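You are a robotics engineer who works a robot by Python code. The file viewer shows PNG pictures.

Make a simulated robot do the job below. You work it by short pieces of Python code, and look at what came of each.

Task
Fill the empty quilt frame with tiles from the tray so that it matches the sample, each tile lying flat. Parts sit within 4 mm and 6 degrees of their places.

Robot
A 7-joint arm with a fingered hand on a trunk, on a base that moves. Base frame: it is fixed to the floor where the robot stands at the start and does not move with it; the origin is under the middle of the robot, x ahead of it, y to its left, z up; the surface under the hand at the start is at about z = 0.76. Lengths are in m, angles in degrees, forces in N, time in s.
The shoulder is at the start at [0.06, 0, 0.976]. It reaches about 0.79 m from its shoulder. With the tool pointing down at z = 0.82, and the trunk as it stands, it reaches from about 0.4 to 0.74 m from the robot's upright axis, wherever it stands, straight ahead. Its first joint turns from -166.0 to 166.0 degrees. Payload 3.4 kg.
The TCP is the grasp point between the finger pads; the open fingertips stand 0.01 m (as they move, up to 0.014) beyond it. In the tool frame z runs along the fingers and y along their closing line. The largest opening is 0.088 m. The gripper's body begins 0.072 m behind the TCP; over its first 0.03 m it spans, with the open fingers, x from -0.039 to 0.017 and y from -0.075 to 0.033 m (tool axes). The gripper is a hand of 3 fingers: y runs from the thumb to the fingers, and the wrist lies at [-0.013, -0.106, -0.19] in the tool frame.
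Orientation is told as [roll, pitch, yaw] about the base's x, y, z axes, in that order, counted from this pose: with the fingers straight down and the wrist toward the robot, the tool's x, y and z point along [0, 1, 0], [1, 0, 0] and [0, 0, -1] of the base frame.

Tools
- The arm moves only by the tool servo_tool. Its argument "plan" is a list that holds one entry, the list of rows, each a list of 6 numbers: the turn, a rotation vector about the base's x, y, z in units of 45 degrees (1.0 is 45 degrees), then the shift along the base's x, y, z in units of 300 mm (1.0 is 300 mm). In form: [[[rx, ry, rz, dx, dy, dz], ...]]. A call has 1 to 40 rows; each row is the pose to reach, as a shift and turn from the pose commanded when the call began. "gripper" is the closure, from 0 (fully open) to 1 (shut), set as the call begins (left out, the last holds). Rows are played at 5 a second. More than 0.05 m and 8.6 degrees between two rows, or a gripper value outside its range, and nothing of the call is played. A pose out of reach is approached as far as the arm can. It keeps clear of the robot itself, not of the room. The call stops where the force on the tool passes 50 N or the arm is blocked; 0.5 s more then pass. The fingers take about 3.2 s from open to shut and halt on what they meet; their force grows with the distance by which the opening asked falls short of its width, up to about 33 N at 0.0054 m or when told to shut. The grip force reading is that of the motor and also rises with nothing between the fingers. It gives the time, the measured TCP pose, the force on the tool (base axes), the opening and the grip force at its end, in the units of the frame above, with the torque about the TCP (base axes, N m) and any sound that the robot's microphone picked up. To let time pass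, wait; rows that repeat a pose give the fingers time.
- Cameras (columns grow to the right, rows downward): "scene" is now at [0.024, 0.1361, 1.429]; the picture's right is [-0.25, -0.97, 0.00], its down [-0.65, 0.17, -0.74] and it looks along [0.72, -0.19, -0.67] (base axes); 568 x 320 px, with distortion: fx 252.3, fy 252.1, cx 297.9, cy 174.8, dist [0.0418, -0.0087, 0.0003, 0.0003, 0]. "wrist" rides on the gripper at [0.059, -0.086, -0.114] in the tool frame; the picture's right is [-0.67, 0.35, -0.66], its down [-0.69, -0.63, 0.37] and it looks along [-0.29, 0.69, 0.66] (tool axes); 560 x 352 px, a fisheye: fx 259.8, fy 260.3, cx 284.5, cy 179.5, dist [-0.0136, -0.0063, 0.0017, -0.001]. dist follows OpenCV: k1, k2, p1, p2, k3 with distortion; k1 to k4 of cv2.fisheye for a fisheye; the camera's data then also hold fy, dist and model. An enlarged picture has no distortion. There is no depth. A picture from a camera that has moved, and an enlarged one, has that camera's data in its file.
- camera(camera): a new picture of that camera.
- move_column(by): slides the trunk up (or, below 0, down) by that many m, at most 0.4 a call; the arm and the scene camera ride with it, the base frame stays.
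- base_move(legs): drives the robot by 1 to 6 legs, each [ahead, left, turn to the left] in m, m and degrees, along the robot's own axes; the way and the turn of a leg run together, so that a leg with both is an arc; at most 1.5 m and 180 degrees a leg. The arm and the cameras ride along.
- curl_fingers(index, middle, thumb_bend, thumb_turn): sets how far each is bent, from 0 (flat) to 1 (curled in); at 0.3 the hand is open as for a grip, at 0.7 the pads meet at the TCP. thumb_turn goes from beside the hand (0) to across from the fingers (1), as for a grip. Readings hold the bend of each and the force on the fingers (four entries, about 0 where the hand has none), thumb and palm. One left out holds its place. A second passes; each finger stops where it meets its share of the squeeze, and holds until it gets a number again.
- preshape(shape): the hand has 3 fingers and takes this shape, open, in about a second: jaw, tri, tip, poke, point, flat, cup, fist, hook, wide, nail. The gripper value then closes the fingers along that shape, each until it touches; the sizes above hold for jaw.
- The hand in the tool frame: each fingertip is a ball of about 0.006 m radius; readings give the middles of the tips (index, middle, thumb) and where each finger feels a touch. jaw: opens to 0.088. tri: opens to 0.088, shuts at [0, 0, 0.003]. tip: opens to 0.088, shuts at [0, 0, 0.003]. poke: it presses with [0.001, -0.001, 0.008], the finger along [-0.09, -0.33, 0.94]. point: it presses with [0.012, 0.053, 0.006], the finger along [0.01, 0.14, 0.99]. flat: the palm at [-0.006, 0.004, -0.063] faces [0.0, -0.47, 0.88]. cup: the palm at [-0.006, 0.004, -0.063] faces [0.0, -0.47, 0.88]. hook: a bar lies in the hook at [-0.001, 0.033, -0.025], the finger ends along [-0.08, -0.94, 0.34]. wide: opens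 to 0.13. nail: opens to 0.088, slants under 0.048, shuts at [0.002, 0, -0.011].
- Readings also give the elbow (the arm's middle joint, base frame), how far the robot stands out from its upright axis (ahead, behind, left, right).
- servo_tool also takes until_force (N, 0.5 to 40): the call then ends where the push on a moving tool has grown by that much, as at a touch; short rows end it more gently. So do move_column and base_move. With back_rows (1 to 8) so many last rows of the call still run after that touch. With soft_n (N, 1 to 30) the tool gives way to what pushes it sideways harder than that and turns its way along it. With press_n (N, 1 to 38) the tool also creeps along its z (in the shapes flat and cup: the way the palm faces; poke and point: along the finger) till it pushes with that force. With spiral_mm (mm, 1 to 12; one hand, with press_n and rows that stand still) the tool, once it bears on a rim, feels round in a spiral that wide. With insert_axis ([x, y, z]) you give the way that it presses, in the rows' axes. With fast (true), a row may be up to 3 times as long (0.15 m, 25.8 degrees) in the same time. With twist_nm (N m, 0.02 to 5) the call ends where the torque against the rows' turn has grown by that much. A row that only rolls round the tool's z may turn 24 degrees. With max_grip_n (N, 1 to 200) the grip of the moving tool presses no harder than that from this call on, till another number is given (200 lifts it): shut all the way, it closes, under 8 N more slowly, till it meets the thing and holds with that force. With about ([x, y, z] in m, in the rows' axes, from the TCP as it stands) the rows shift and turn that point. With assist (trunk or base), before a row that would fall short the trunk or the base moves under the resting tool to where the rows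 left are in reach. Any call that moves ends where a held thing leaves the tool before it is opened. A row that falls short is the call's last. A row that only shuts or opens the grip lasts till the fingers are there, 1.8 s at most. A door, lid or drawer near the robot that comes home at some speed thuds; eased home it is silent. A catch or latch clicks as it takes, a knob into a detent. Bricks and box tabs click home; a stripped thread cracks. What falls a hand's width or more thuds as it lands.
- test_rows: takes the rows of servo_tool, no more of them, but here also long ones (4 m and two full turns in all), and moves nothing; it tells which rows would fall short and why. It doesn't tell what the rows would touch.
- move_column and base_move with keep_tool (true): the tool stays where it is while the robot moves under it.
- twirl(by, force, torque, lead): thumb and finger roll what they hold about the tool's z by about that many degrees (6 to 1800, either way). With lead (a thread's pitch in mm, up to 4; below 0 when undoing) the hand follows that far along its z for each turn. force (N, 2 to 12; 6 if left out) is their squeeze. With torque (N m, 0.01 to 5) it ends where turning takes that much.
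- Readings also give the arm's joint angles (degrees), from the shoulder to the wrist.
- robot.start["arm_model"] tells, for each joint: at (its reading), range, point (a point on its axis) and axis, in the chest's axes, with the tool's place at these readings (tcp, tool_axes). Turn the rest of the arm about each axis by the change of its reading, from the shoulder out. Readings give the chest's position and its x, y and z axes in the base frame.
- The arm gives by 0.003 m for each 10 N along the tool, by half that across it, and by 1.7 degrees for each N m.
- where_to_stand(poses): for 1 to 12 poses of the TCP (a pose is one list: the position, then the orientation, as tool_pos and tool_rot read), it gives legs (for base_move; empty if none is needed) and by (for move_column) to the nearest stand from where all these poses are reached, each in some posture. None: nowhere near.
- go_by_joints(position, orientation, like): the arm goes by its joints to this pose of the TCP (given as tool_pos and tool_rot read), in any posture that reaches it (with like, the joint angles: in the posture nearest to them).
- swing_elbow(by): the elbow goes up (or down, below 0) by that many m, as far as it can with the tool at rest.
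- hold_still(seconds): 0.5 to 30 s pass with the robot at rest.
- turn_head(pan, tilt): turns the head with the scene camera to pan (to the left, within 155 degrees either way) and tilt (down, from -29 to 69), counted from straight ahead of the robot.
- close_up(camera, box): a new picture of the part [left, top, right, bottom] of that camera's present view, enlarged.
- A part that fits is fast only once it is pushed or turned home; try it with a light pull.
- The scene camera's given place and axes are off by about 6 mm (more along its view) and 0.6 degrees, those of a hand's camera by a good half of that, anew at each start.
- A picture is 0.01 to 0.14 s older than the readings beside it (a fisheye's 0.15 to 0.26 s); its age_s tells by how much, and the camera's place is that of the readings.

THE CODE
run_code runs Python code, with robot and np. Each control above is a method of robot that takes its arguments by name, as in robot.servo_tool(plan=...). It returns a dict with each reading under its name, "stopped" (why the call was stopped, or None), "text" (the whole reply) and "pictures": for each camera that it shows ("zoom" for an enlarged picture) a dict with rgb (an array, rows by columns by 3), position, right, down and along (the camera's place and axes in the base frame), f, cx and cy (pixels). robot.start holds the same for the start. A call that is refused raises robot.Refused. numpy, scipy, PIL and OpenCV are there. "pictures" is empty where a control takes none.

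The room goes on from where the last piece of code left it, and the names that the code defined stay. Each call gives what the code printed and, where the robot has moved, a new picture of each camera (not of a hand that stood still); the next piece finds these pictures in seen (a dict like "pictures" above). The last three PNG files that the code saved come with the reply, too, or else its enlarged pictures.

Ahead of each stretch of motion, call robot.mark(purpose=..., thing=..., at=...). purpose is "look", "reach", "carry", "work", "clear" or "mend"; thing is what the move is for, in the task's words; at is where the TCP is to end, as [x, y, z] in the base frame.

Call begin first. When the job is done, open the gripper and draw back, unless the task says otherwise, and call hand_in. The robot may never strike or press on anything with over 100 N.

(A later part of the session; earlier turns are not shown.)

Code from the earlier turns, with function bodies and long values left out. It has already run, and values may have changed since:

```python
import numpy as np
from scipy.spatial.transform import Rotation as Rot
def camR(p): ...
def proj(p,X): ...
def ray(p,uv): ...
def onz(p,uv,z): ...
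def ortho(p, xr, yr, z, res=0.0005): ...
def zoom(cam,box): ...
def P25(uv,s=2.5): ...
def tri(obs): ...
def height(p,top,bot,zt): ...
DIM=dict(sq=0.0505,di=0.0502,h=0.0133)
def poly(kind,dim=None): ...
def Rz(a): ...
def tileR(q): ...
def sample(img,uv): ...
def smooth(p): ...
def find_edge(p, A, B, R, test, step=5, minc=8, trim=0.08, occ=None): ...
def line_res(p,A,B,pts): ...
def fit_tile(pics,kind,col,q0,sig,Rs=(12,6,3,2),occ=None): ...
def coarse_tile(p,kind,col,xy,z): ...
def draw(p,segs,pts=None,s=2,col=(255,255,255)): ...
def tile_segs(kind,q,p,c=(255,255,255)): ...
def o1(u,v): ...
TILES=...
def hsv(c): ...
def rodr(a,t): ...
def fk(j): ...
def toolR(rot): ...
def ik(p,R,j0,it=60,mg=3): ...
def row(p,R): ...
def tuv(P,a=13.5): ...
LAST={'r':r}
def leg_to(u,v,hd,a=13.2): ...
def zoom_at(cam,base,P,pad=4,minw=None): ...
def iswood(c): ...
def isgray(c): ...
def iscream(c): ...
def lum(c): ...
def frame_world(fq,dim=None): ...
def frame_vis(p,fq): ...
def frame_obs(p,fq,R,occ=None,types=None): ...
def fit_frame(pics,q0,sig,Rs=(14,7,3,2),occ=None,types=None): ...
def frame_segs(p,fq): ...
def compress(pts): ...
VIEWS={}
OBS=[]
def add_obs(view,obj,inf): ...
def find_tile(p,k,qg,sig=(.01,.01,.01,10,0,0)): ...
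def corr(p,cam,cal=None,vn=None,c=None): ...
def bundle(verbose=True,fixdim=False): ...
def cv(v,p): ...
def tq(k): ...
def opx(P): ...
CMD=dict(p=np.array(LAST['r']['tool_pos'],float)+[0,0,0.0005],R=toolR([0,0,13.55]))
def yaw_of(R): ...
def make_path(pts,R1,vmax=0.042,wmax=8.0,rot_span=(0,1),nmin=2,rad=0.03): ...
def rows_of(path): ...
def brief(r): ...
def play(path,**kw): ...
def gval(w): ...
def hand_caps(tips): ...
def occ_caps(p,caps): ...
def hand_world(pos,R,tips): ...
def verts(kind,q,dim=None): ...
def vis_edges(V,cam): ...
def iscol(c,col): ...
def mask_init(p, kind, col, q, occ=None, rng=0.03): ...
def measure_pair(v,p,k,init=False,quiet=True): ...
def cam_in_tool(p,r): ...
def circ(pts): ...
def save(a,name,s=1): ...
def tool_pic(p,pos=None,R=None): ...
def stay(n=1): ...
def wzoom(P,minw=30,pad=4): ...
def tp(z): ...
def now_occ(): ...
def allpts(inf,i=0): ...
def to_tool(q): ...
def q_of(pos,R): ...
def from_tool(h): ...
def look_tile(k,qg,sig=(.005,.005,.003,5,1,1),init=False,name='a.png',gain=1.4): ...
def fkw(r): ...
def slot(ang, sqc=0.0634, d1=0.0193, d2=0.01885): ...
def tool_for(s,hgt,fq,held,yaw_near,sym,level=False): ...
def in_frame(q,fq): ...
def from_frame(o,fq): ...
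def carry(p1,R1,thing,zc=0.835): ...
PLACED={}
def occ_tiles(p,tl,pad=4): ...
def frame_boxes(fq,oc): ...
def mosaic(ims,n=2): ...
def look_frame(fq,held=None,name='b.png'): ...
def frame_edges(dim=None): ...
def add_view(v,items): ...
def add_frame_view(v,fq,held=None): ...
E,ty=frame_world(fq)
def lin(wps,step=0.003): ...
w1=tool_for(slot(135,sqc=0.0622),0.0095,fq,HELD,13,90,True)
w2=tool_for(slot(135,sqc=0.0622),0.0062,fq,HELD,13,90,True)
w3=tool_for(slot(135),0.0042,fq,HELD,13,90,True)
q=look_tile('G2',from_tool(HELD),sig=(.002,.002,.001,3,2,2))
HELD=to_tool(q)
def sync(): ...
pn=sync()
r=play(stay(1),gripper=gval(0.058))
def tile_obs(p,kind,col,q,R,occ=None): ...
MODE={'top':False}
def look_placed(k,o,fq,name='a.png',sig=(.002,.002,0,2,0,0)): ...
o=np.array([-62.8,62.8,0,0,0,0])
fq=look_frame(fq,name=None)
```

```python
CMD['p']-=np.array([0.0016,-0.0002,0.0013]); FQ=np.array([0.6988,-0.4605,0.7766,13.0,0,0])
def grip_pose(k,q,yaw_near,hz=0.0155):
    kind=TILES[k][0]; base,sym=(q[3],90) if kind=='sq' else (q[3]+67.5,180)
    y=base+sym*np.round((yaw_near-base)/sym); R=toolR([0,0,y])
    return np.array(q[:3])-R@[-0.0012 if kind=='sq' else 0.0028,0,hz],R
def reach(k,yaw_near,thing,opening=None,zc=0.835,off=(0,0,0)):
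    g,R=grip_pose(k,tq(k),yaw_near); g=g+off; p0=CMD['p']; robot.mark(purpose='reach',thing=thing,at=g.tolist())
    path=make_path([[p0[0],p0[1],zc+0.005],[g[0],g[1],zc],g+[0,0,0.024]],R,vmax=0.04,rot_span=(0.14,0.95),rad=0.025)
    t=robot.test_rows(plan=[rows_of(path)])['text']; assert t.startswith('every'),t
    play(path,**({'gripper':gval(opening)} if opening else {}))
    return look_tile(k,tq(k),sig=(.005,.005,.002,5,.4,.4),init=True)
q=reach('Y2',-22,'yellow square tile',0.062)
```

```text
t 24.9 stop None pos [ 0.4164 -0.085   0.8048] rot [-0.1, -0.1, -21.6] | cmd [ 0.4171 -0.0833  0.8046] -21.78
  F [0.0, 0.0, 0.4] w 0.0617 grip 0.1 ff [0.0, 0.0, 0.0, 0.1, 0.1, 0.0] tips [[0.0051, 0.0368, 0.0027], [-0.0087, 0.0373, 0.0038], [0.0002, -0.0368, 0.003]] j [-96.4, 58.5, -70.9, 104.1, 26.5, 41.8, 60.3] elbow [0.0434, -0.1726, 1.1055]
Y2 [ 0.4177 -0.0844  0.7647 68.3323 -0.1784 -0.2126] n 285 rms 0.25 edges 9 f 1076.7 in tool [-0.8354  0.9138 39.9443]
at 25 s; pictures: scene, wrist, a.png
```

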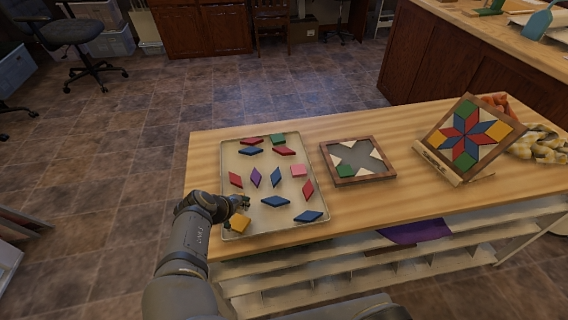

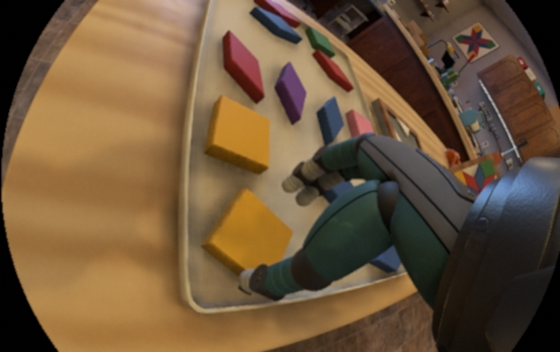

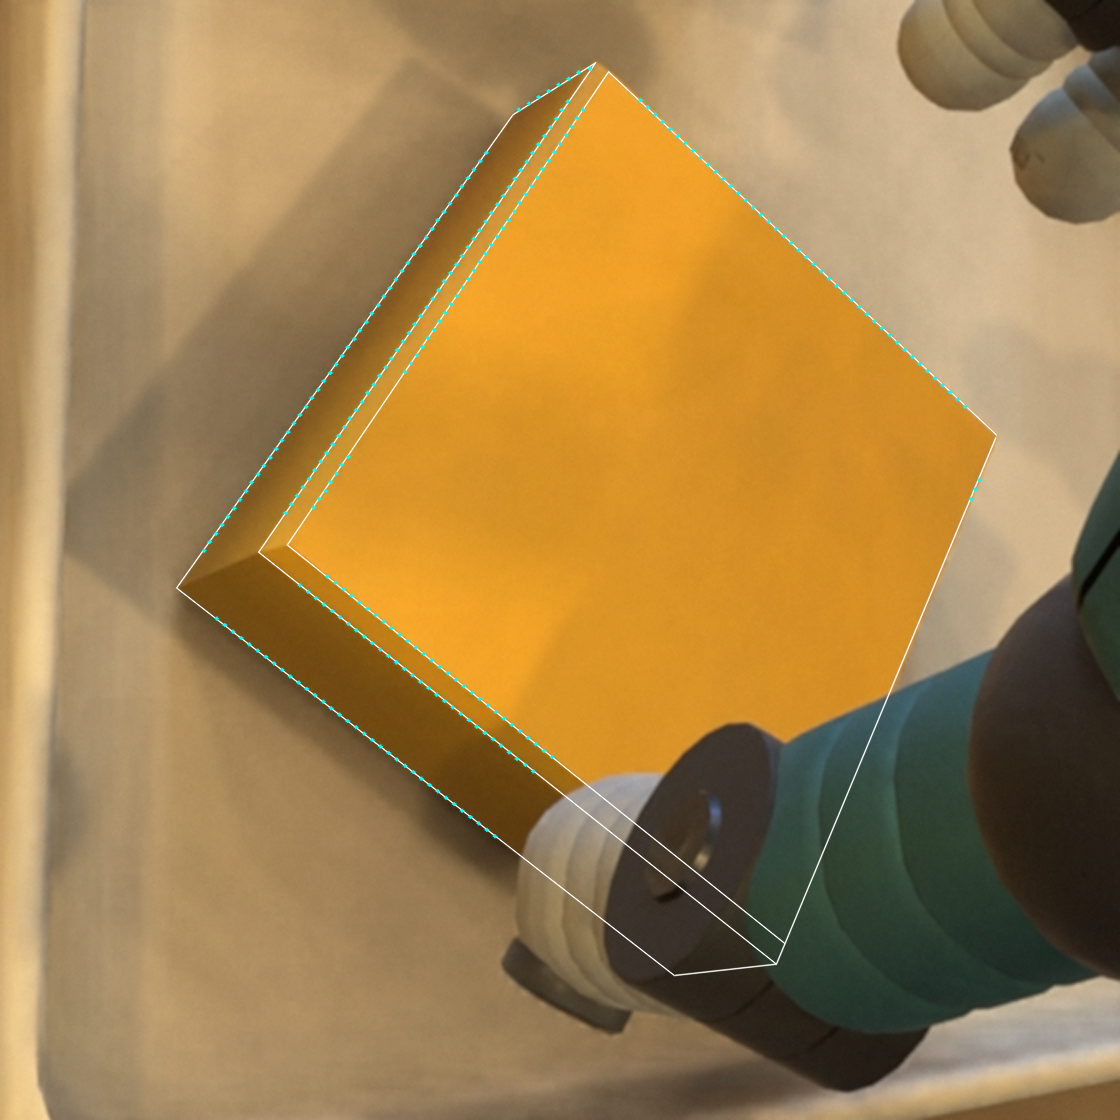

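```python
def grip(k,q,hz=0.0158,opening=None,force=8,close=True):
    g,R=grip_pose(k,q,yaw_of(CMD['R']),hz)
    r=play(make_path([g+[0,0,0.015],g],R,vmax=0.011,rad=0.003,rot_span=(0,0.6)),**({'gripper':gval(opening)} if opening else {}))
    assert not r['stopped'] and max(r['finger forces'])<1.0 and abs(r['ft_force'][2])<2.5
    if close: return shut(k,q,force)
def shut(k,q,force=8):
    r=play(stay(1),gripper=1.0,max_grip_n=force); print('  touch',r.get('touch'))
    return to_tool(look_tile(k,q,sig=(.003,.003,.001,4,1,1)))
HELD=grip('Y2',q)
```

```text
t 26.1 stop None pos [ 0.4195 -0.0843  0.7809] rot [-0.1, -0.1, -21.6] | cmd [ 0.4181 -0.0833  0.7805] -21.67
  F [0.5, 0.4, -0.8] w 0.0617 grip 0.1 ff [0.0, 0.0, 0.1, 0.0, 0.1, 0.0] tips [[0.0051, 0.0368, 0.0027], [-0.0087, 0.0373, 0.0038], [0.0002, -0.0368, 0.003]] j [-94.6, 60.7, -68.0, 103.8, 27.9, 39.2, 61.1] elbow [0.0519, -0.1662, 1.0915]
t 27.5 stop None pos [ 0.4194 -0.0844  0.7807] rot [-0.1, -0.1, -21.6] | cmd [ 0.4181 -0.0833  0.7805] -21.67
  F [-0.1, 0.2, -0.2] w 0.0459 grip 7.7 ff [5.2, 2.4, 0.0, 0.0, 7.5, 0.0] tips [[0.0043, 0.0279, 0.0032], [-0.0087, 0.0289, 0.0035], [0.0001, -0.0308, 0.0016]] j [-94.6, 60.7, -67.9, 103.9, 27.9, 39.2, 61.1] elbow [0.0519, -0.1662, 1.0915]
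  touch [[0.0047, 0.0236, 0.0029], [-0.0098, 0.0247, 0.0031], [-0.0009, -0.027, 0.0035]]
Y2 [ 0.4163 -0.0843  0.7639 68.8195 -0.3494 -0.1608] n 200 rms 0.28 edges 8 f 1011.4 in tool [-1.5598 -1.3565 16.5614]
at 28 s; pictures: scene, wrist, a.png
```

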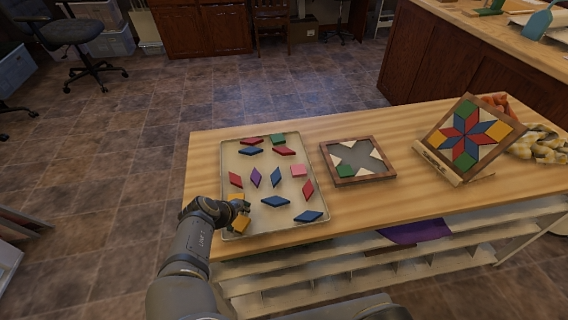

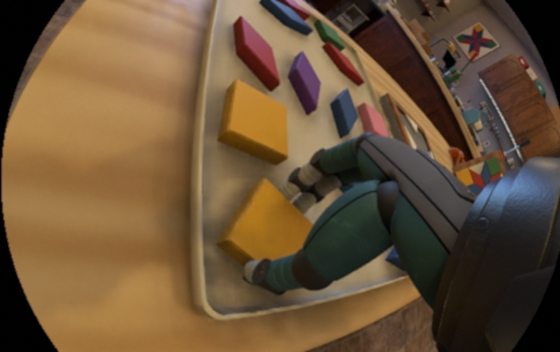

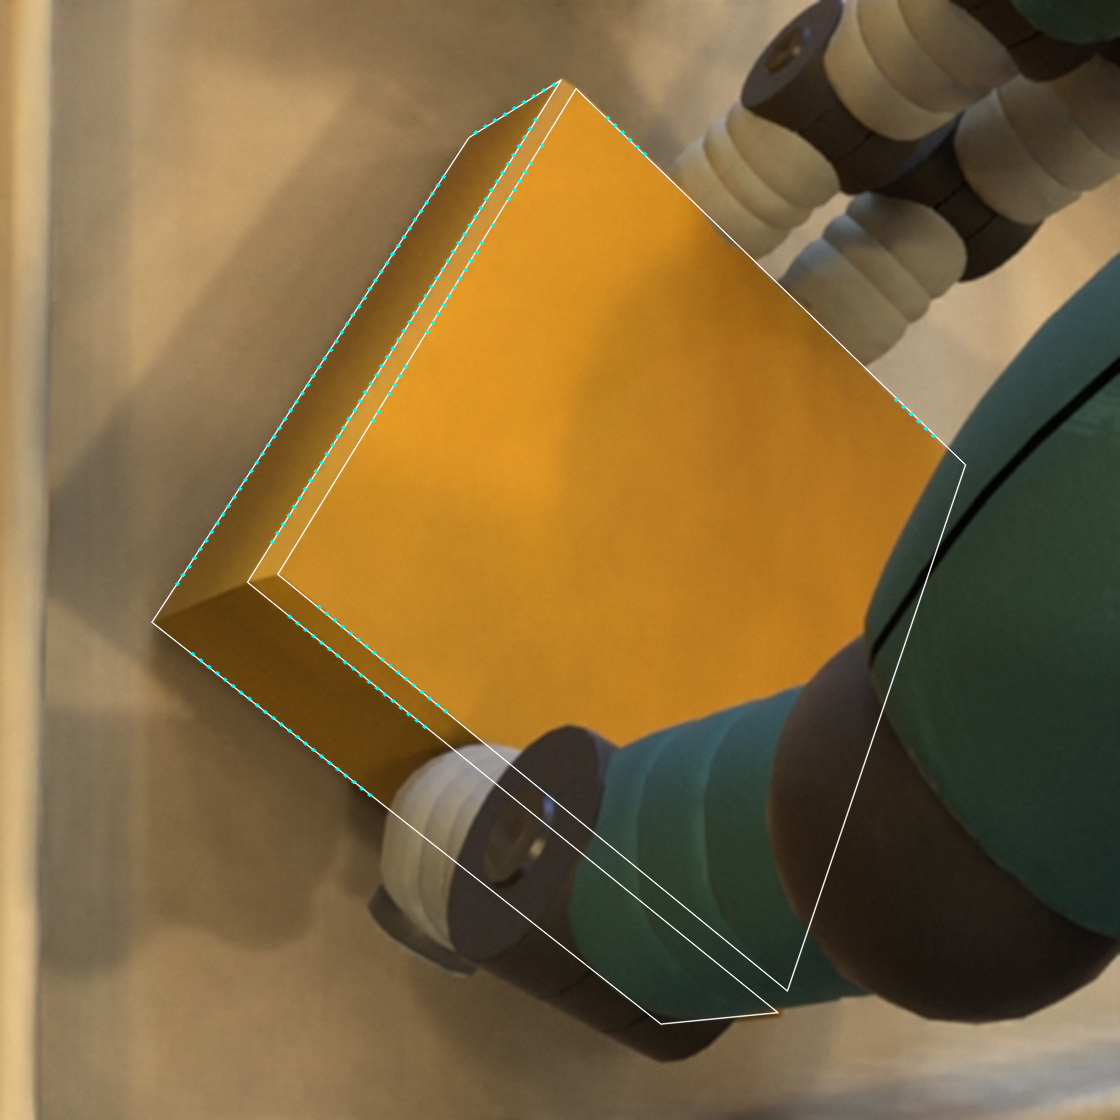

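```python
def hover(k,s,hgt,yaw_near,thing):
    global HELD,fq,q
    kind=TILES[k][0]; p1,R1=tool_for(s,hgt,FQ,HELD,yaw_near,90 if kind=='sq' else 180)
    r=carry(p1,R1,thing); assert not r['stopped']; print('  touch',r.get('touch'))
    q=look_tile(k,from_tool(HELD),sig=(.002,.002,.001,3,2,2)); HELD=to_tool(q)
    fq=look_frame(FQ,(kind,q)); print('tile in frame',in_frame(q,fq),'aim',s*[1000,1000,1])
hover('Y2',slot(225,sqc=0.0622),0.013,13,'yellow square tile')
```

```text
t 34.0 stop None pos [ 0.6523 -0.5342  0.8065] rot [0.0, 0.1, 12.5] | cmd [ 0.6532 -0.5333  0.8062] 12.51
  F [0.3, 0.1, 0.0] w 0.0461 grip 8.3 ff [4.9, 2.9, 0.0, 0.0, 7.8, 0.0] tips [[0.0043, 0.0279, 0.0032], [-0.009, 0.0276, 0.0035], [0.0001, -0.0308, 0.0016]] j [32.9, 45.6, -1.5, 76.6, 40.6, 31.8, -62.9] elbow [0.289, -0.4669, 1.1356]
  touch [[0.005, 0.0236, 0.0025], [-0.0091, 0.0238, 0.0034], [0.0007, -0.0276, 0.0025]]
Y2 [  0.6521  -0.5349   0.7899 102.7341  -0.2988  -0.4026] n 199 rms 0.19 edges 8 f 1005.8 in tool [-1.3525 -1.4496 16.3104]
frame [ 0.698  -0.4606  0.7756 13.0732 -0.0926 -0.0093] n 971 rms 0.33
tile in frame [-61.5767 -62.0665  14.0942  89.6606  -0.2898  -0.3365] aim [-62.2 -62.2   0. ]
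at 34 s; pictures: scene, wrist, a.png, b.png
```

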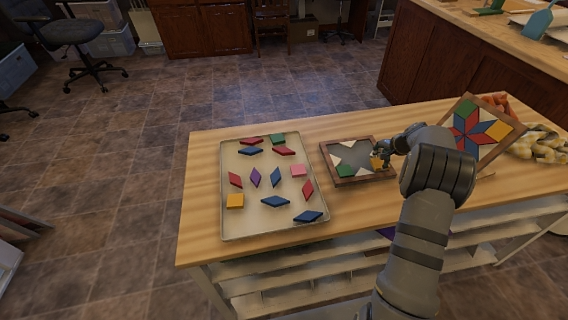

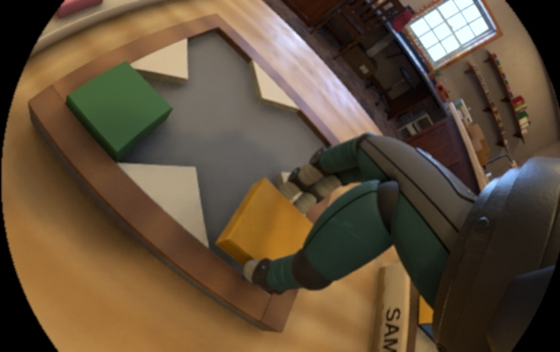

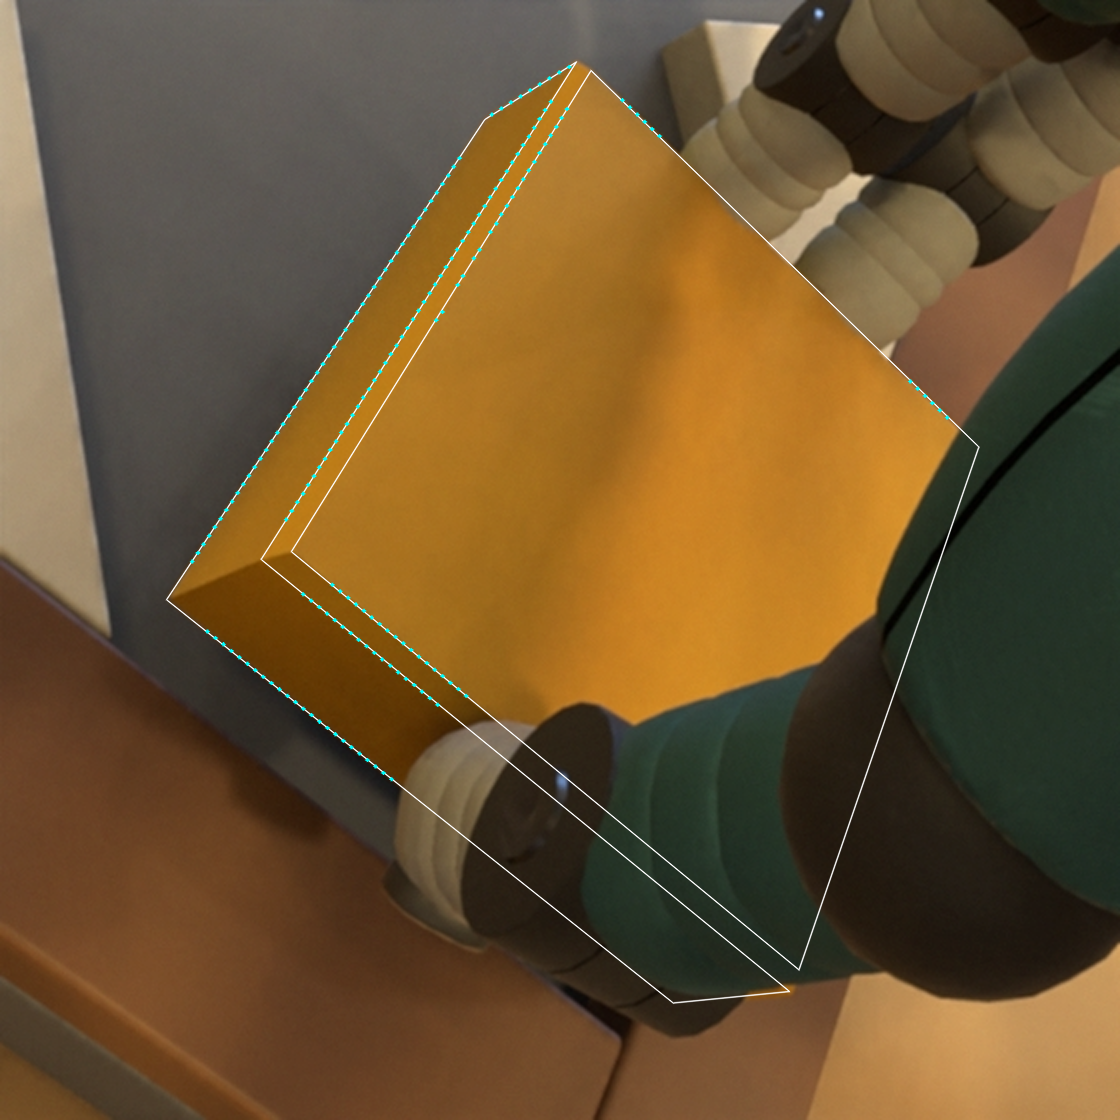

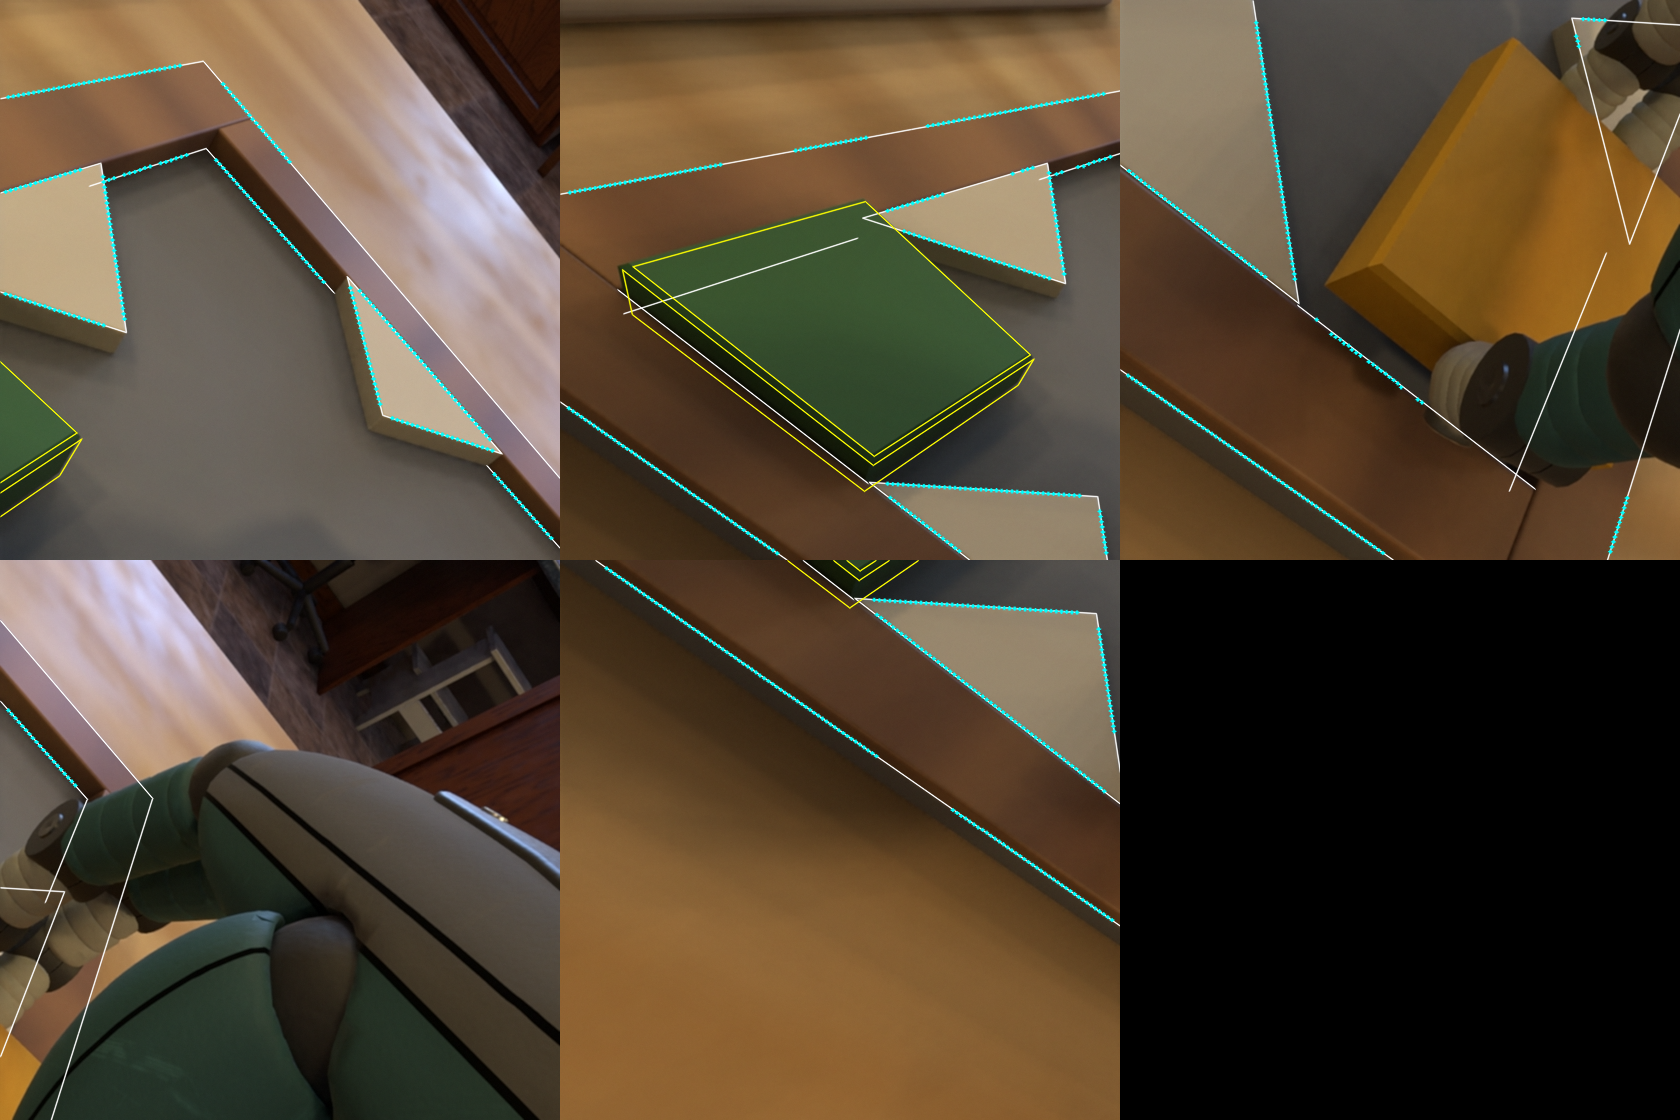

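```python
PLACED['G2']=look_placed('G2',PLACED['G2'],fq,name='c.png')
def lower(k,wps,level=False,step=0.003,uf=3):
    global fq,q
    kind=TILES[k][0]; W=[tool_for(s,h,fq,HELD,yaw_of(CMD['R']),90 if kind=='sq' else 180,level) for s,h in wps]
    path=lin(W,step); p0=CMD['p'].copy(); s0=sync()
    r=play(path,until_force=uf); print('  touch',r.get('touch'))
    if r['stopped']: CMD['p']=p0+sync()-s0
    q=from_tool(HELD); fq=look_frame(fq,(kind,q),name=None); o=in_frame(q,fq); print('tile in frame (as held)',o,'aim',wps[-1][0]*[1000,1000,1],wps[-1][1]*1000)
    return look_placed(k,o,fq)
o=lower('Y2',[(slot(225,sqc=0.0623),0.0062),(slot(225),0.004)])
```

```text
G2 lies at [-62.4776  63.5988   0.0015   0.1995   0.      -0.    ] n 240 rms 0.59 edges 6
t 35.9 stop stopped in row 4: the force on the tool changed by as much as was asked; the commanded pose now lies on the row's line, as far along as the tool got pos [ 0.6531 -0.5343  0.7977] rot [0.1, 0.0, 12.5] | cmd [ 0.6519 -0.5347  0.7961] 12.85
  F [1.0, 0.0, 1.1] w 0.046 grip 8.5 ff [5.6, 2.9, 0.0, 0.0, 7.5, 0.0] tips [[0.0043, 0.0279, 0.0032], [-0.0089, 0.0293, 0.003], [0.0001, -0.0308, 0.0016]] j [33.7, 46.7, -0.7, 76.7, 41.1, 30.9, -64.1] elbow [0.2922, -0.472, 1.128]
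time: 35.9
tool_pos: [0.6531, -0.5343, 0.7977]
tool_rot: [0.1, 0.0, 12.5]
ft_force: [1.0, 0.0, 1.1]
ft_torque: [0.07, 0.02, 0.0]
gripper_width: 0.046
grasp_force: 8.5
shape: jaw
bend: [0.5, 0.49, 0.49, 1.0]
finger forces: [5.6, 2.9, 0.0, 0.0, 7.5, 0.0]
fingertips: [[0.0043, 0.0279, 0.0032], [-0.0089, 0.0293, 0.003], [0.0001, -0.0308, 0.0016]]
touch: [[0.0059, 0.0245, 0.0035], [-0.0093, 0.0242, 0.0023], [-0.0004, -0.0274, 0.0023]]
joint angles: [33.7, 46.7, -0.7, 76.7, 41.1, 30.9, -64.1]
elbow: [0.2922, -0.472, 1.128]
joints allow a turn about the tool's z of: [110.0, -40.0]
trunk travel left (down, up): [-0.449, 0.141]
robot x, y, heading: [0.0303, -0.4144, 13.6]
stands out: [0.629, 0.246, 0.26, 0.328]
chest position: [0.0341, -0.4119, 0.9764]
chest axes: [[0.9723, 0.2338, 0.0], [-0.2338, 0.9723, 0.0], [0.0, 0.0, 1.0]]
head pan, tilt: [-12.0, 47.9]
stopped in row 4: the force on the tool changed by as much as was asked; the commanded pose now lies on the row's line, as far along as the tool got
  touch [[0.0059, 0.0245, 0.0035], [-0.0093, 0.0242, 0.0023], [-0.0004, -0.0274, 0.0023]]
frame [ 0.6975 -0.4606  0.7751 13.3142 -0.1559  0.0036] n 1002 rms 0.31
tile in frame (as held) [-62.9969 -62.7587   4.8265  89.759   -0.2307  -0.3646] aim [-63.15 -63.15   0.  ] 4.0
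Y2 lies at [-62.6898 -62.7943   4.8266  86.543   -0.2307  -0.3646] n 68 rms 0.86 edges 5
at 36 s; pictures: scene, wrist, c.png, a.png
```

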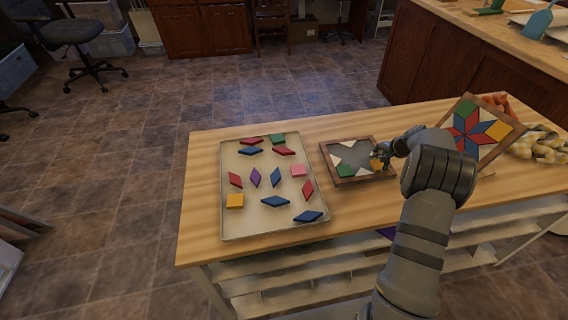

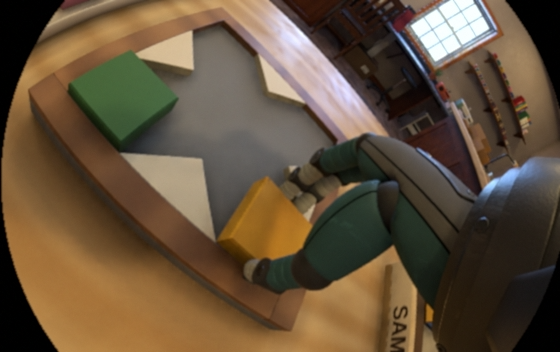

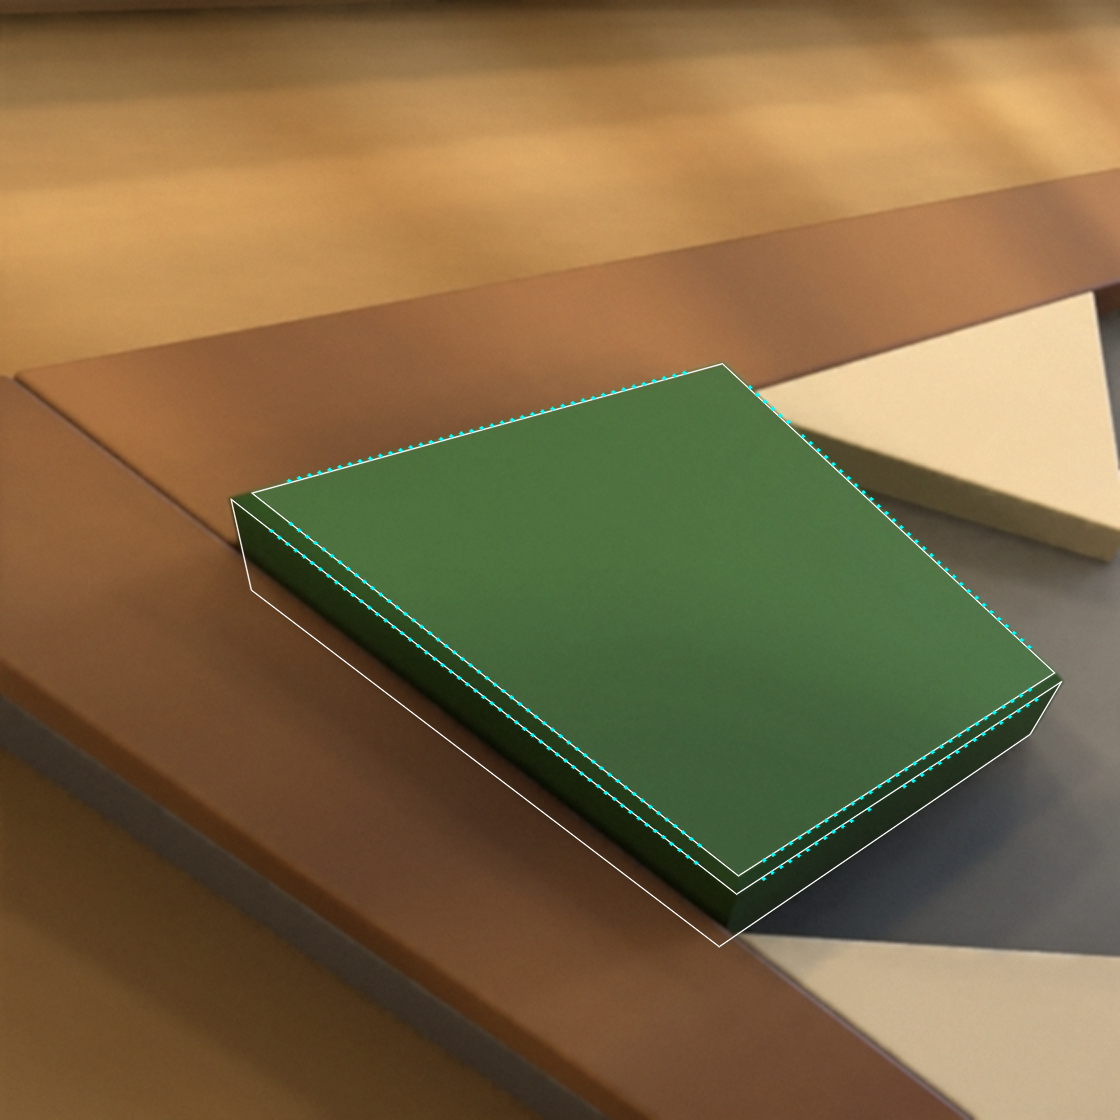

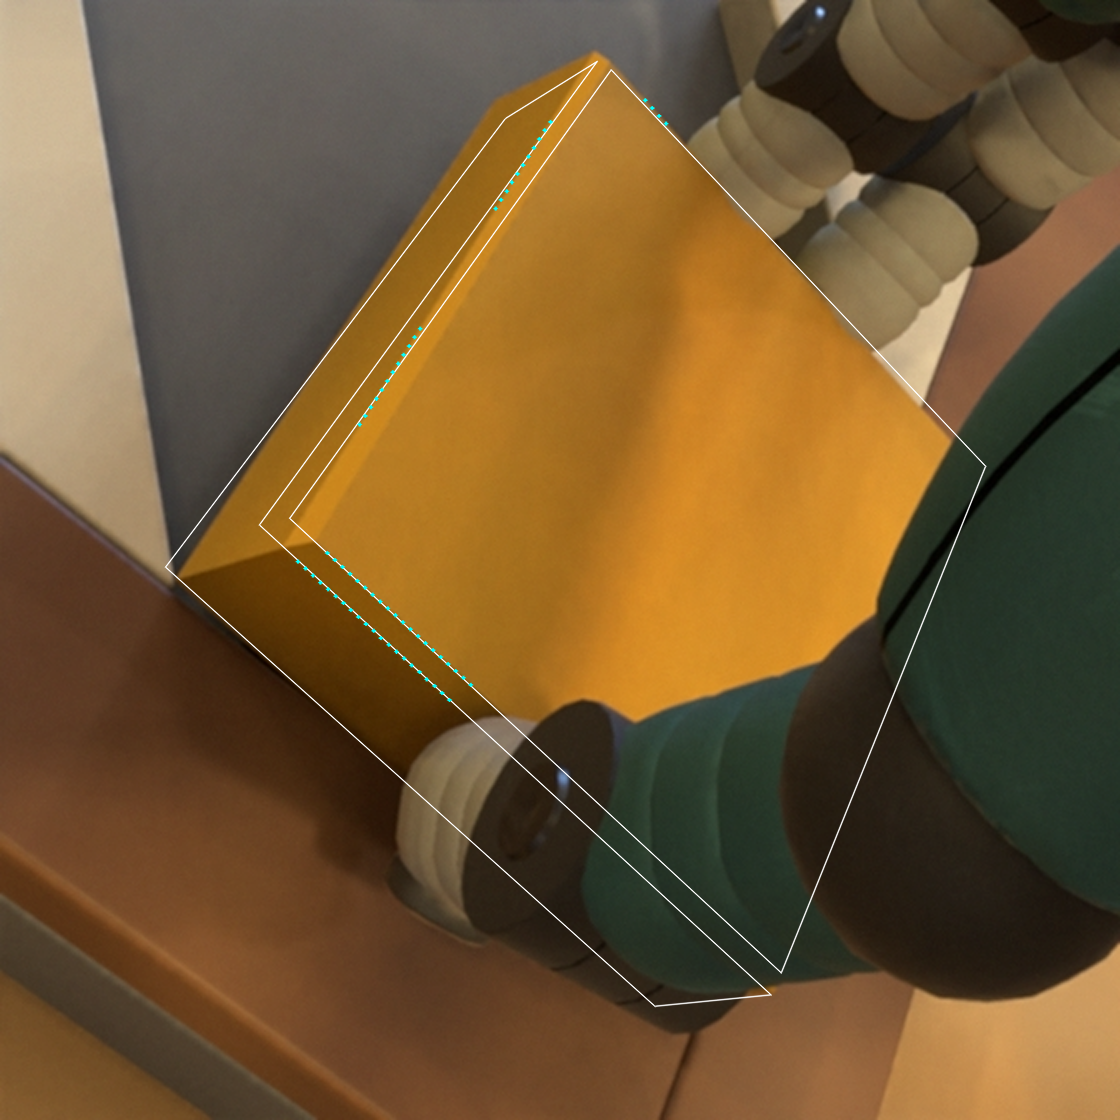

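```python
HELD0=HELD
z=wzoom(verts('sq',q),pad=8); p=tp(z)
q,inf=fit_tile([p],'sq','yellow',from_tool(HELD),(.002,.002,.001,3,4,4),Rs=(14,10,6,4,3,2),occ=now_occ()); print(q,inf['n'],inf['rms'],to_tool(q)[0]*1000,in_frame(q,fq))
print((verts('sq',q)[4:8]-fq[:3])@tileR(fq)*1000)
save(draw(dict(p,rgb=np.clip(p['rgb']*1.4,0,255).astype(np.uint8)),tile_segs('sq',q,p)+[(a,b,(0,255,0)) for a,b,c in frame_segs(p,fq)],allpts(inf)),'a.png')
z1=zoom('wrist',[195,215,255,275]); save(z1['rgb']*1.8,'b.png',2)
z2=zoom('scene',[330,135,425,188]); save(z2['rgb'][40:280,170:420]*1.5,'c.png',5)
```

```text
[  0.651   -0.5352   0.7798 102.9596   4.2206   0.7696] 165 0.2640878159046593 [-0.4933 -0.8548 16.7273] [-62.395  -61.9032   4.4123  89.6466   4.4352  -0.2623]
[[-87.8747 -36.1842   6.2903]
 [-88.1818 -87.2977   2.3243]
 [-36.9152 -87.6221   2.5344]
 [-36.6081 -36.5086   6.5003]]
at 36 s; pictures: a.png, b.png, c.png
```

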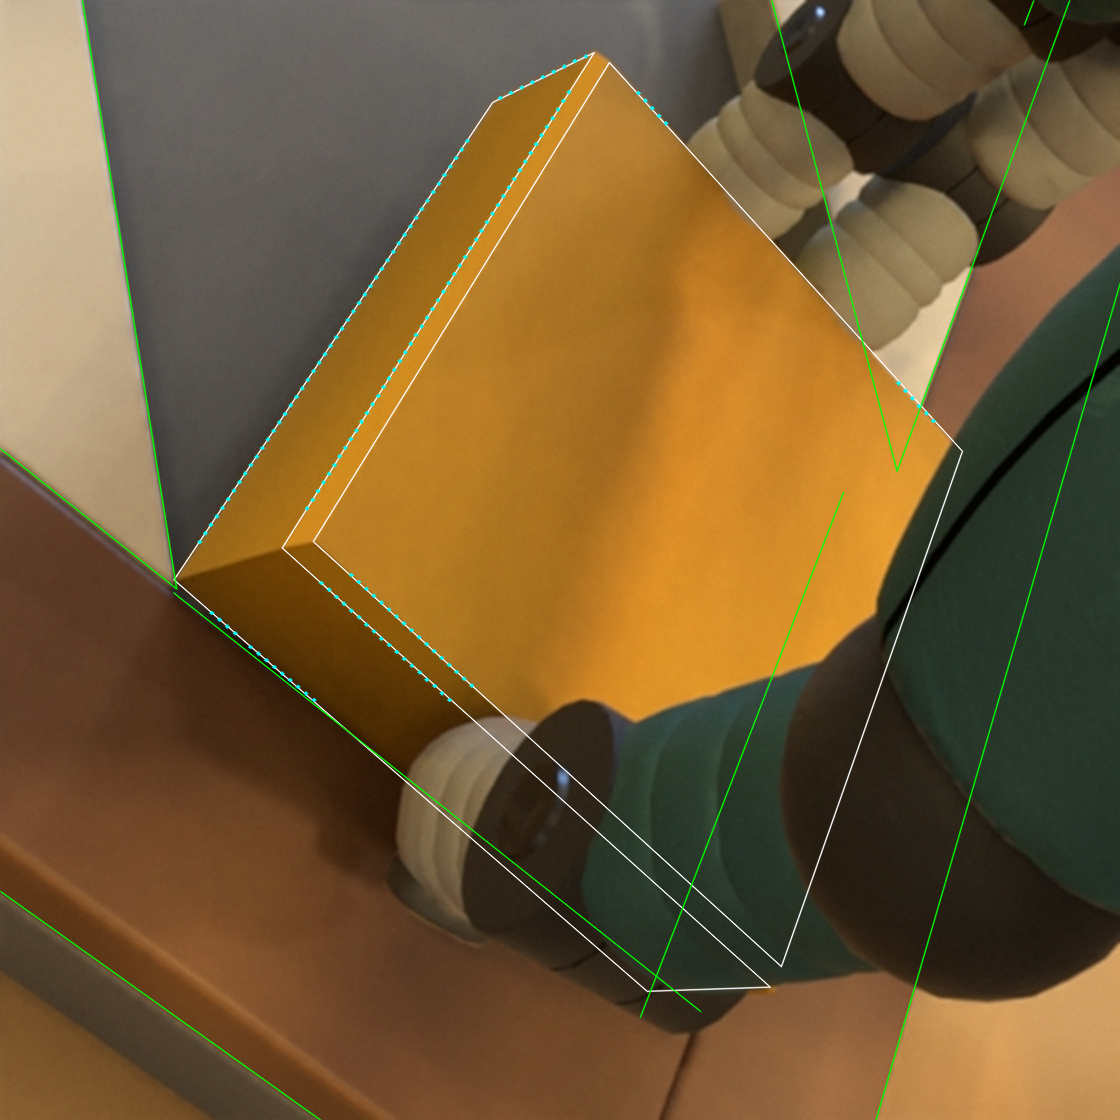

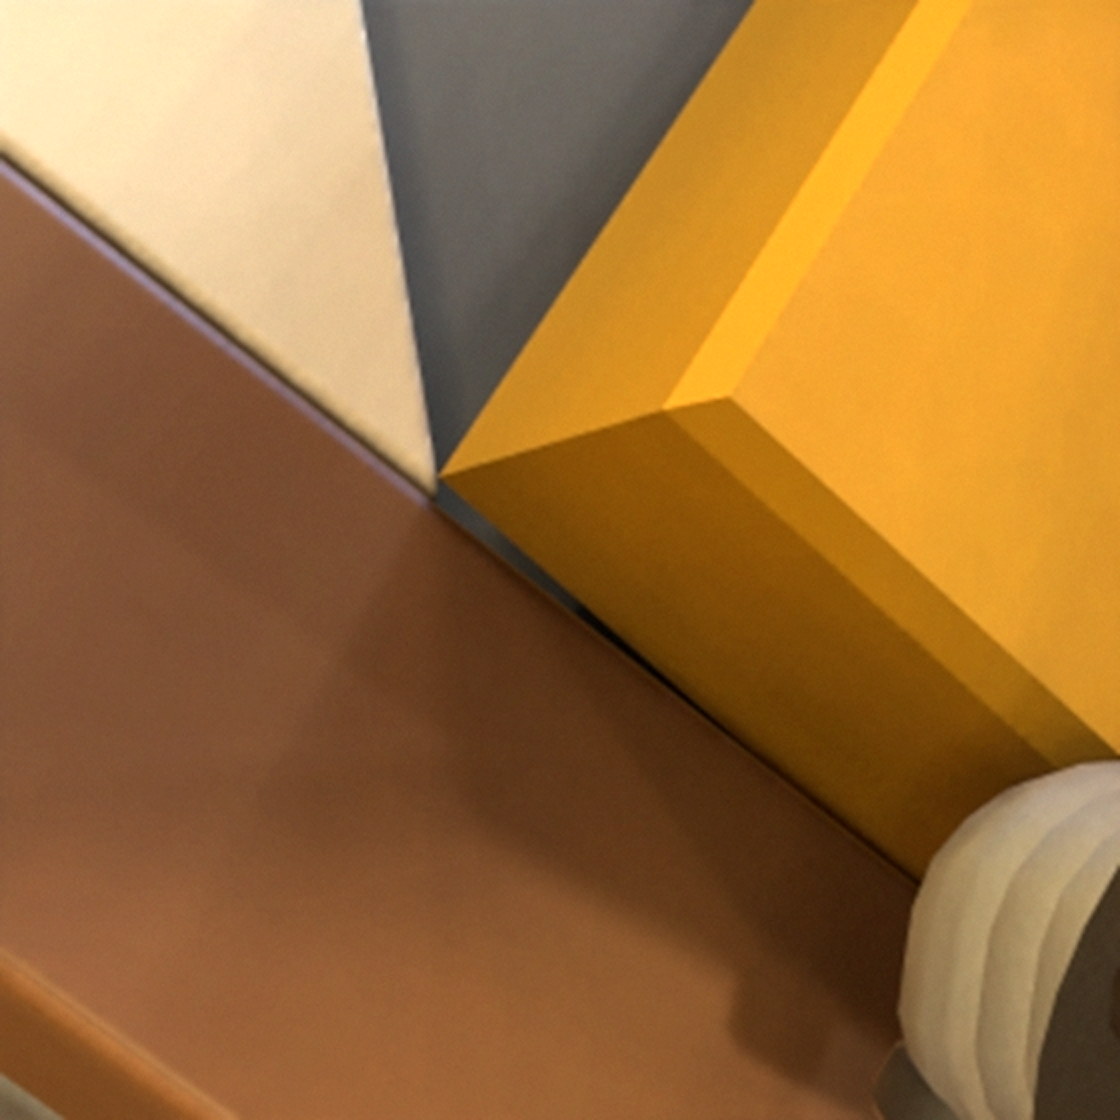

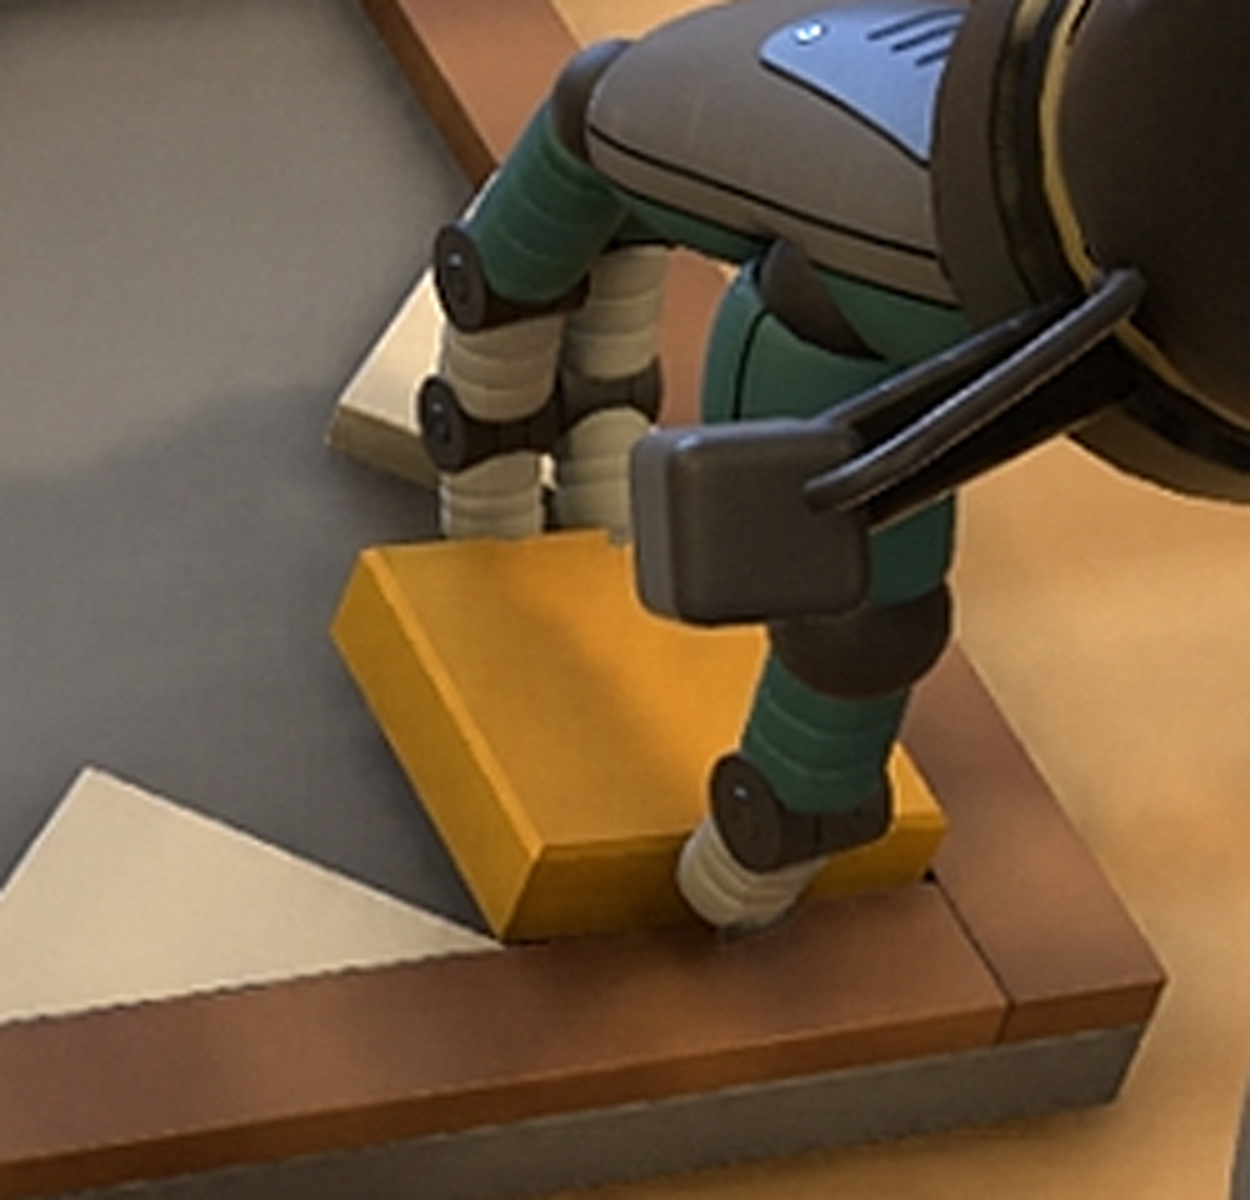

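```python
HELD=to_tool(q)
def nudge(k,du,dv,dz=0,dyaw=0,n=2,full=True):
    global fq,q,HELD
    d=tileR(fq)@np.array([du,dv,dz])/1000; p0,R0=CMD['p'].copy(),CMD['R'].copy()
    r=play([(p0+d*i/n,Rz(dyaw*i/n)@R0) for i in range(1,n+1)]); kind,col,_=TILES[k]
    z=wzoom(verts(kind,from_tool(HELD)),pad=8); p=tp(z)
    q,inf=fit_tile([p],kind,col,from_tool(HELD),(.001,.001,.0005,2,2,2),Rs=(8,6,4,3,2),occ=now_occ()); HELD=to_tool(q)
    save(draw(dict(p,rgb=np.clip(p['rgb']*1.4,0,255).astype(np.uint8)),tile_segs(kind,q,p),allpts(inf)),'a.png')
    fq=look_frame(fq,(kind,q),name=None); print('tile in frame',in_frame(q,fq),inf['n'],inf['rms'],'in tool',HELD[0]*1000)
robot.mark(purpose='mend',thing='yellow square tile',at=(CMD['p']+[0.0005,-0.0012,0]).tolist())
nudge('Y2',0.2,-1.2)
```

```text
t 36.4 stop None pos [ 0.6531 -0.5362  0.797 ] rot [0.1, 0.1, 12.6] | cmd [ 0.6522 -0.5357  0.7965] 12.85
  F [0.2, 0.9, -0.3] w 0.0454 grip 8.0 ff [5.4, 3.1, 0.0, 0.0, 8.0, 0.0] tips [[0.0043, 0.0279, 0.0032], [-0.0089, 0.0293, 0.003], [0.0001, -0.0308, 0.0016]] j [33.8, 46.9, -0.6, 76.5, 41.1, 31.0, -64.2] elbow [0.2914, -0.4732, 1.1297]
frame [ 0.6978 -0.4616  0.7754 13.3164 -0.1649  0.0048] n 954 rms 0.3
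tile in frame [-62.2845 -62.0148   4.0777  89.6437   4.7088  -0.2001] 167 0.2842587452299501 in tool [-0.4221 -0.8436 16.7901]
at 36 s; pictures: scene, wrist, a.png
```

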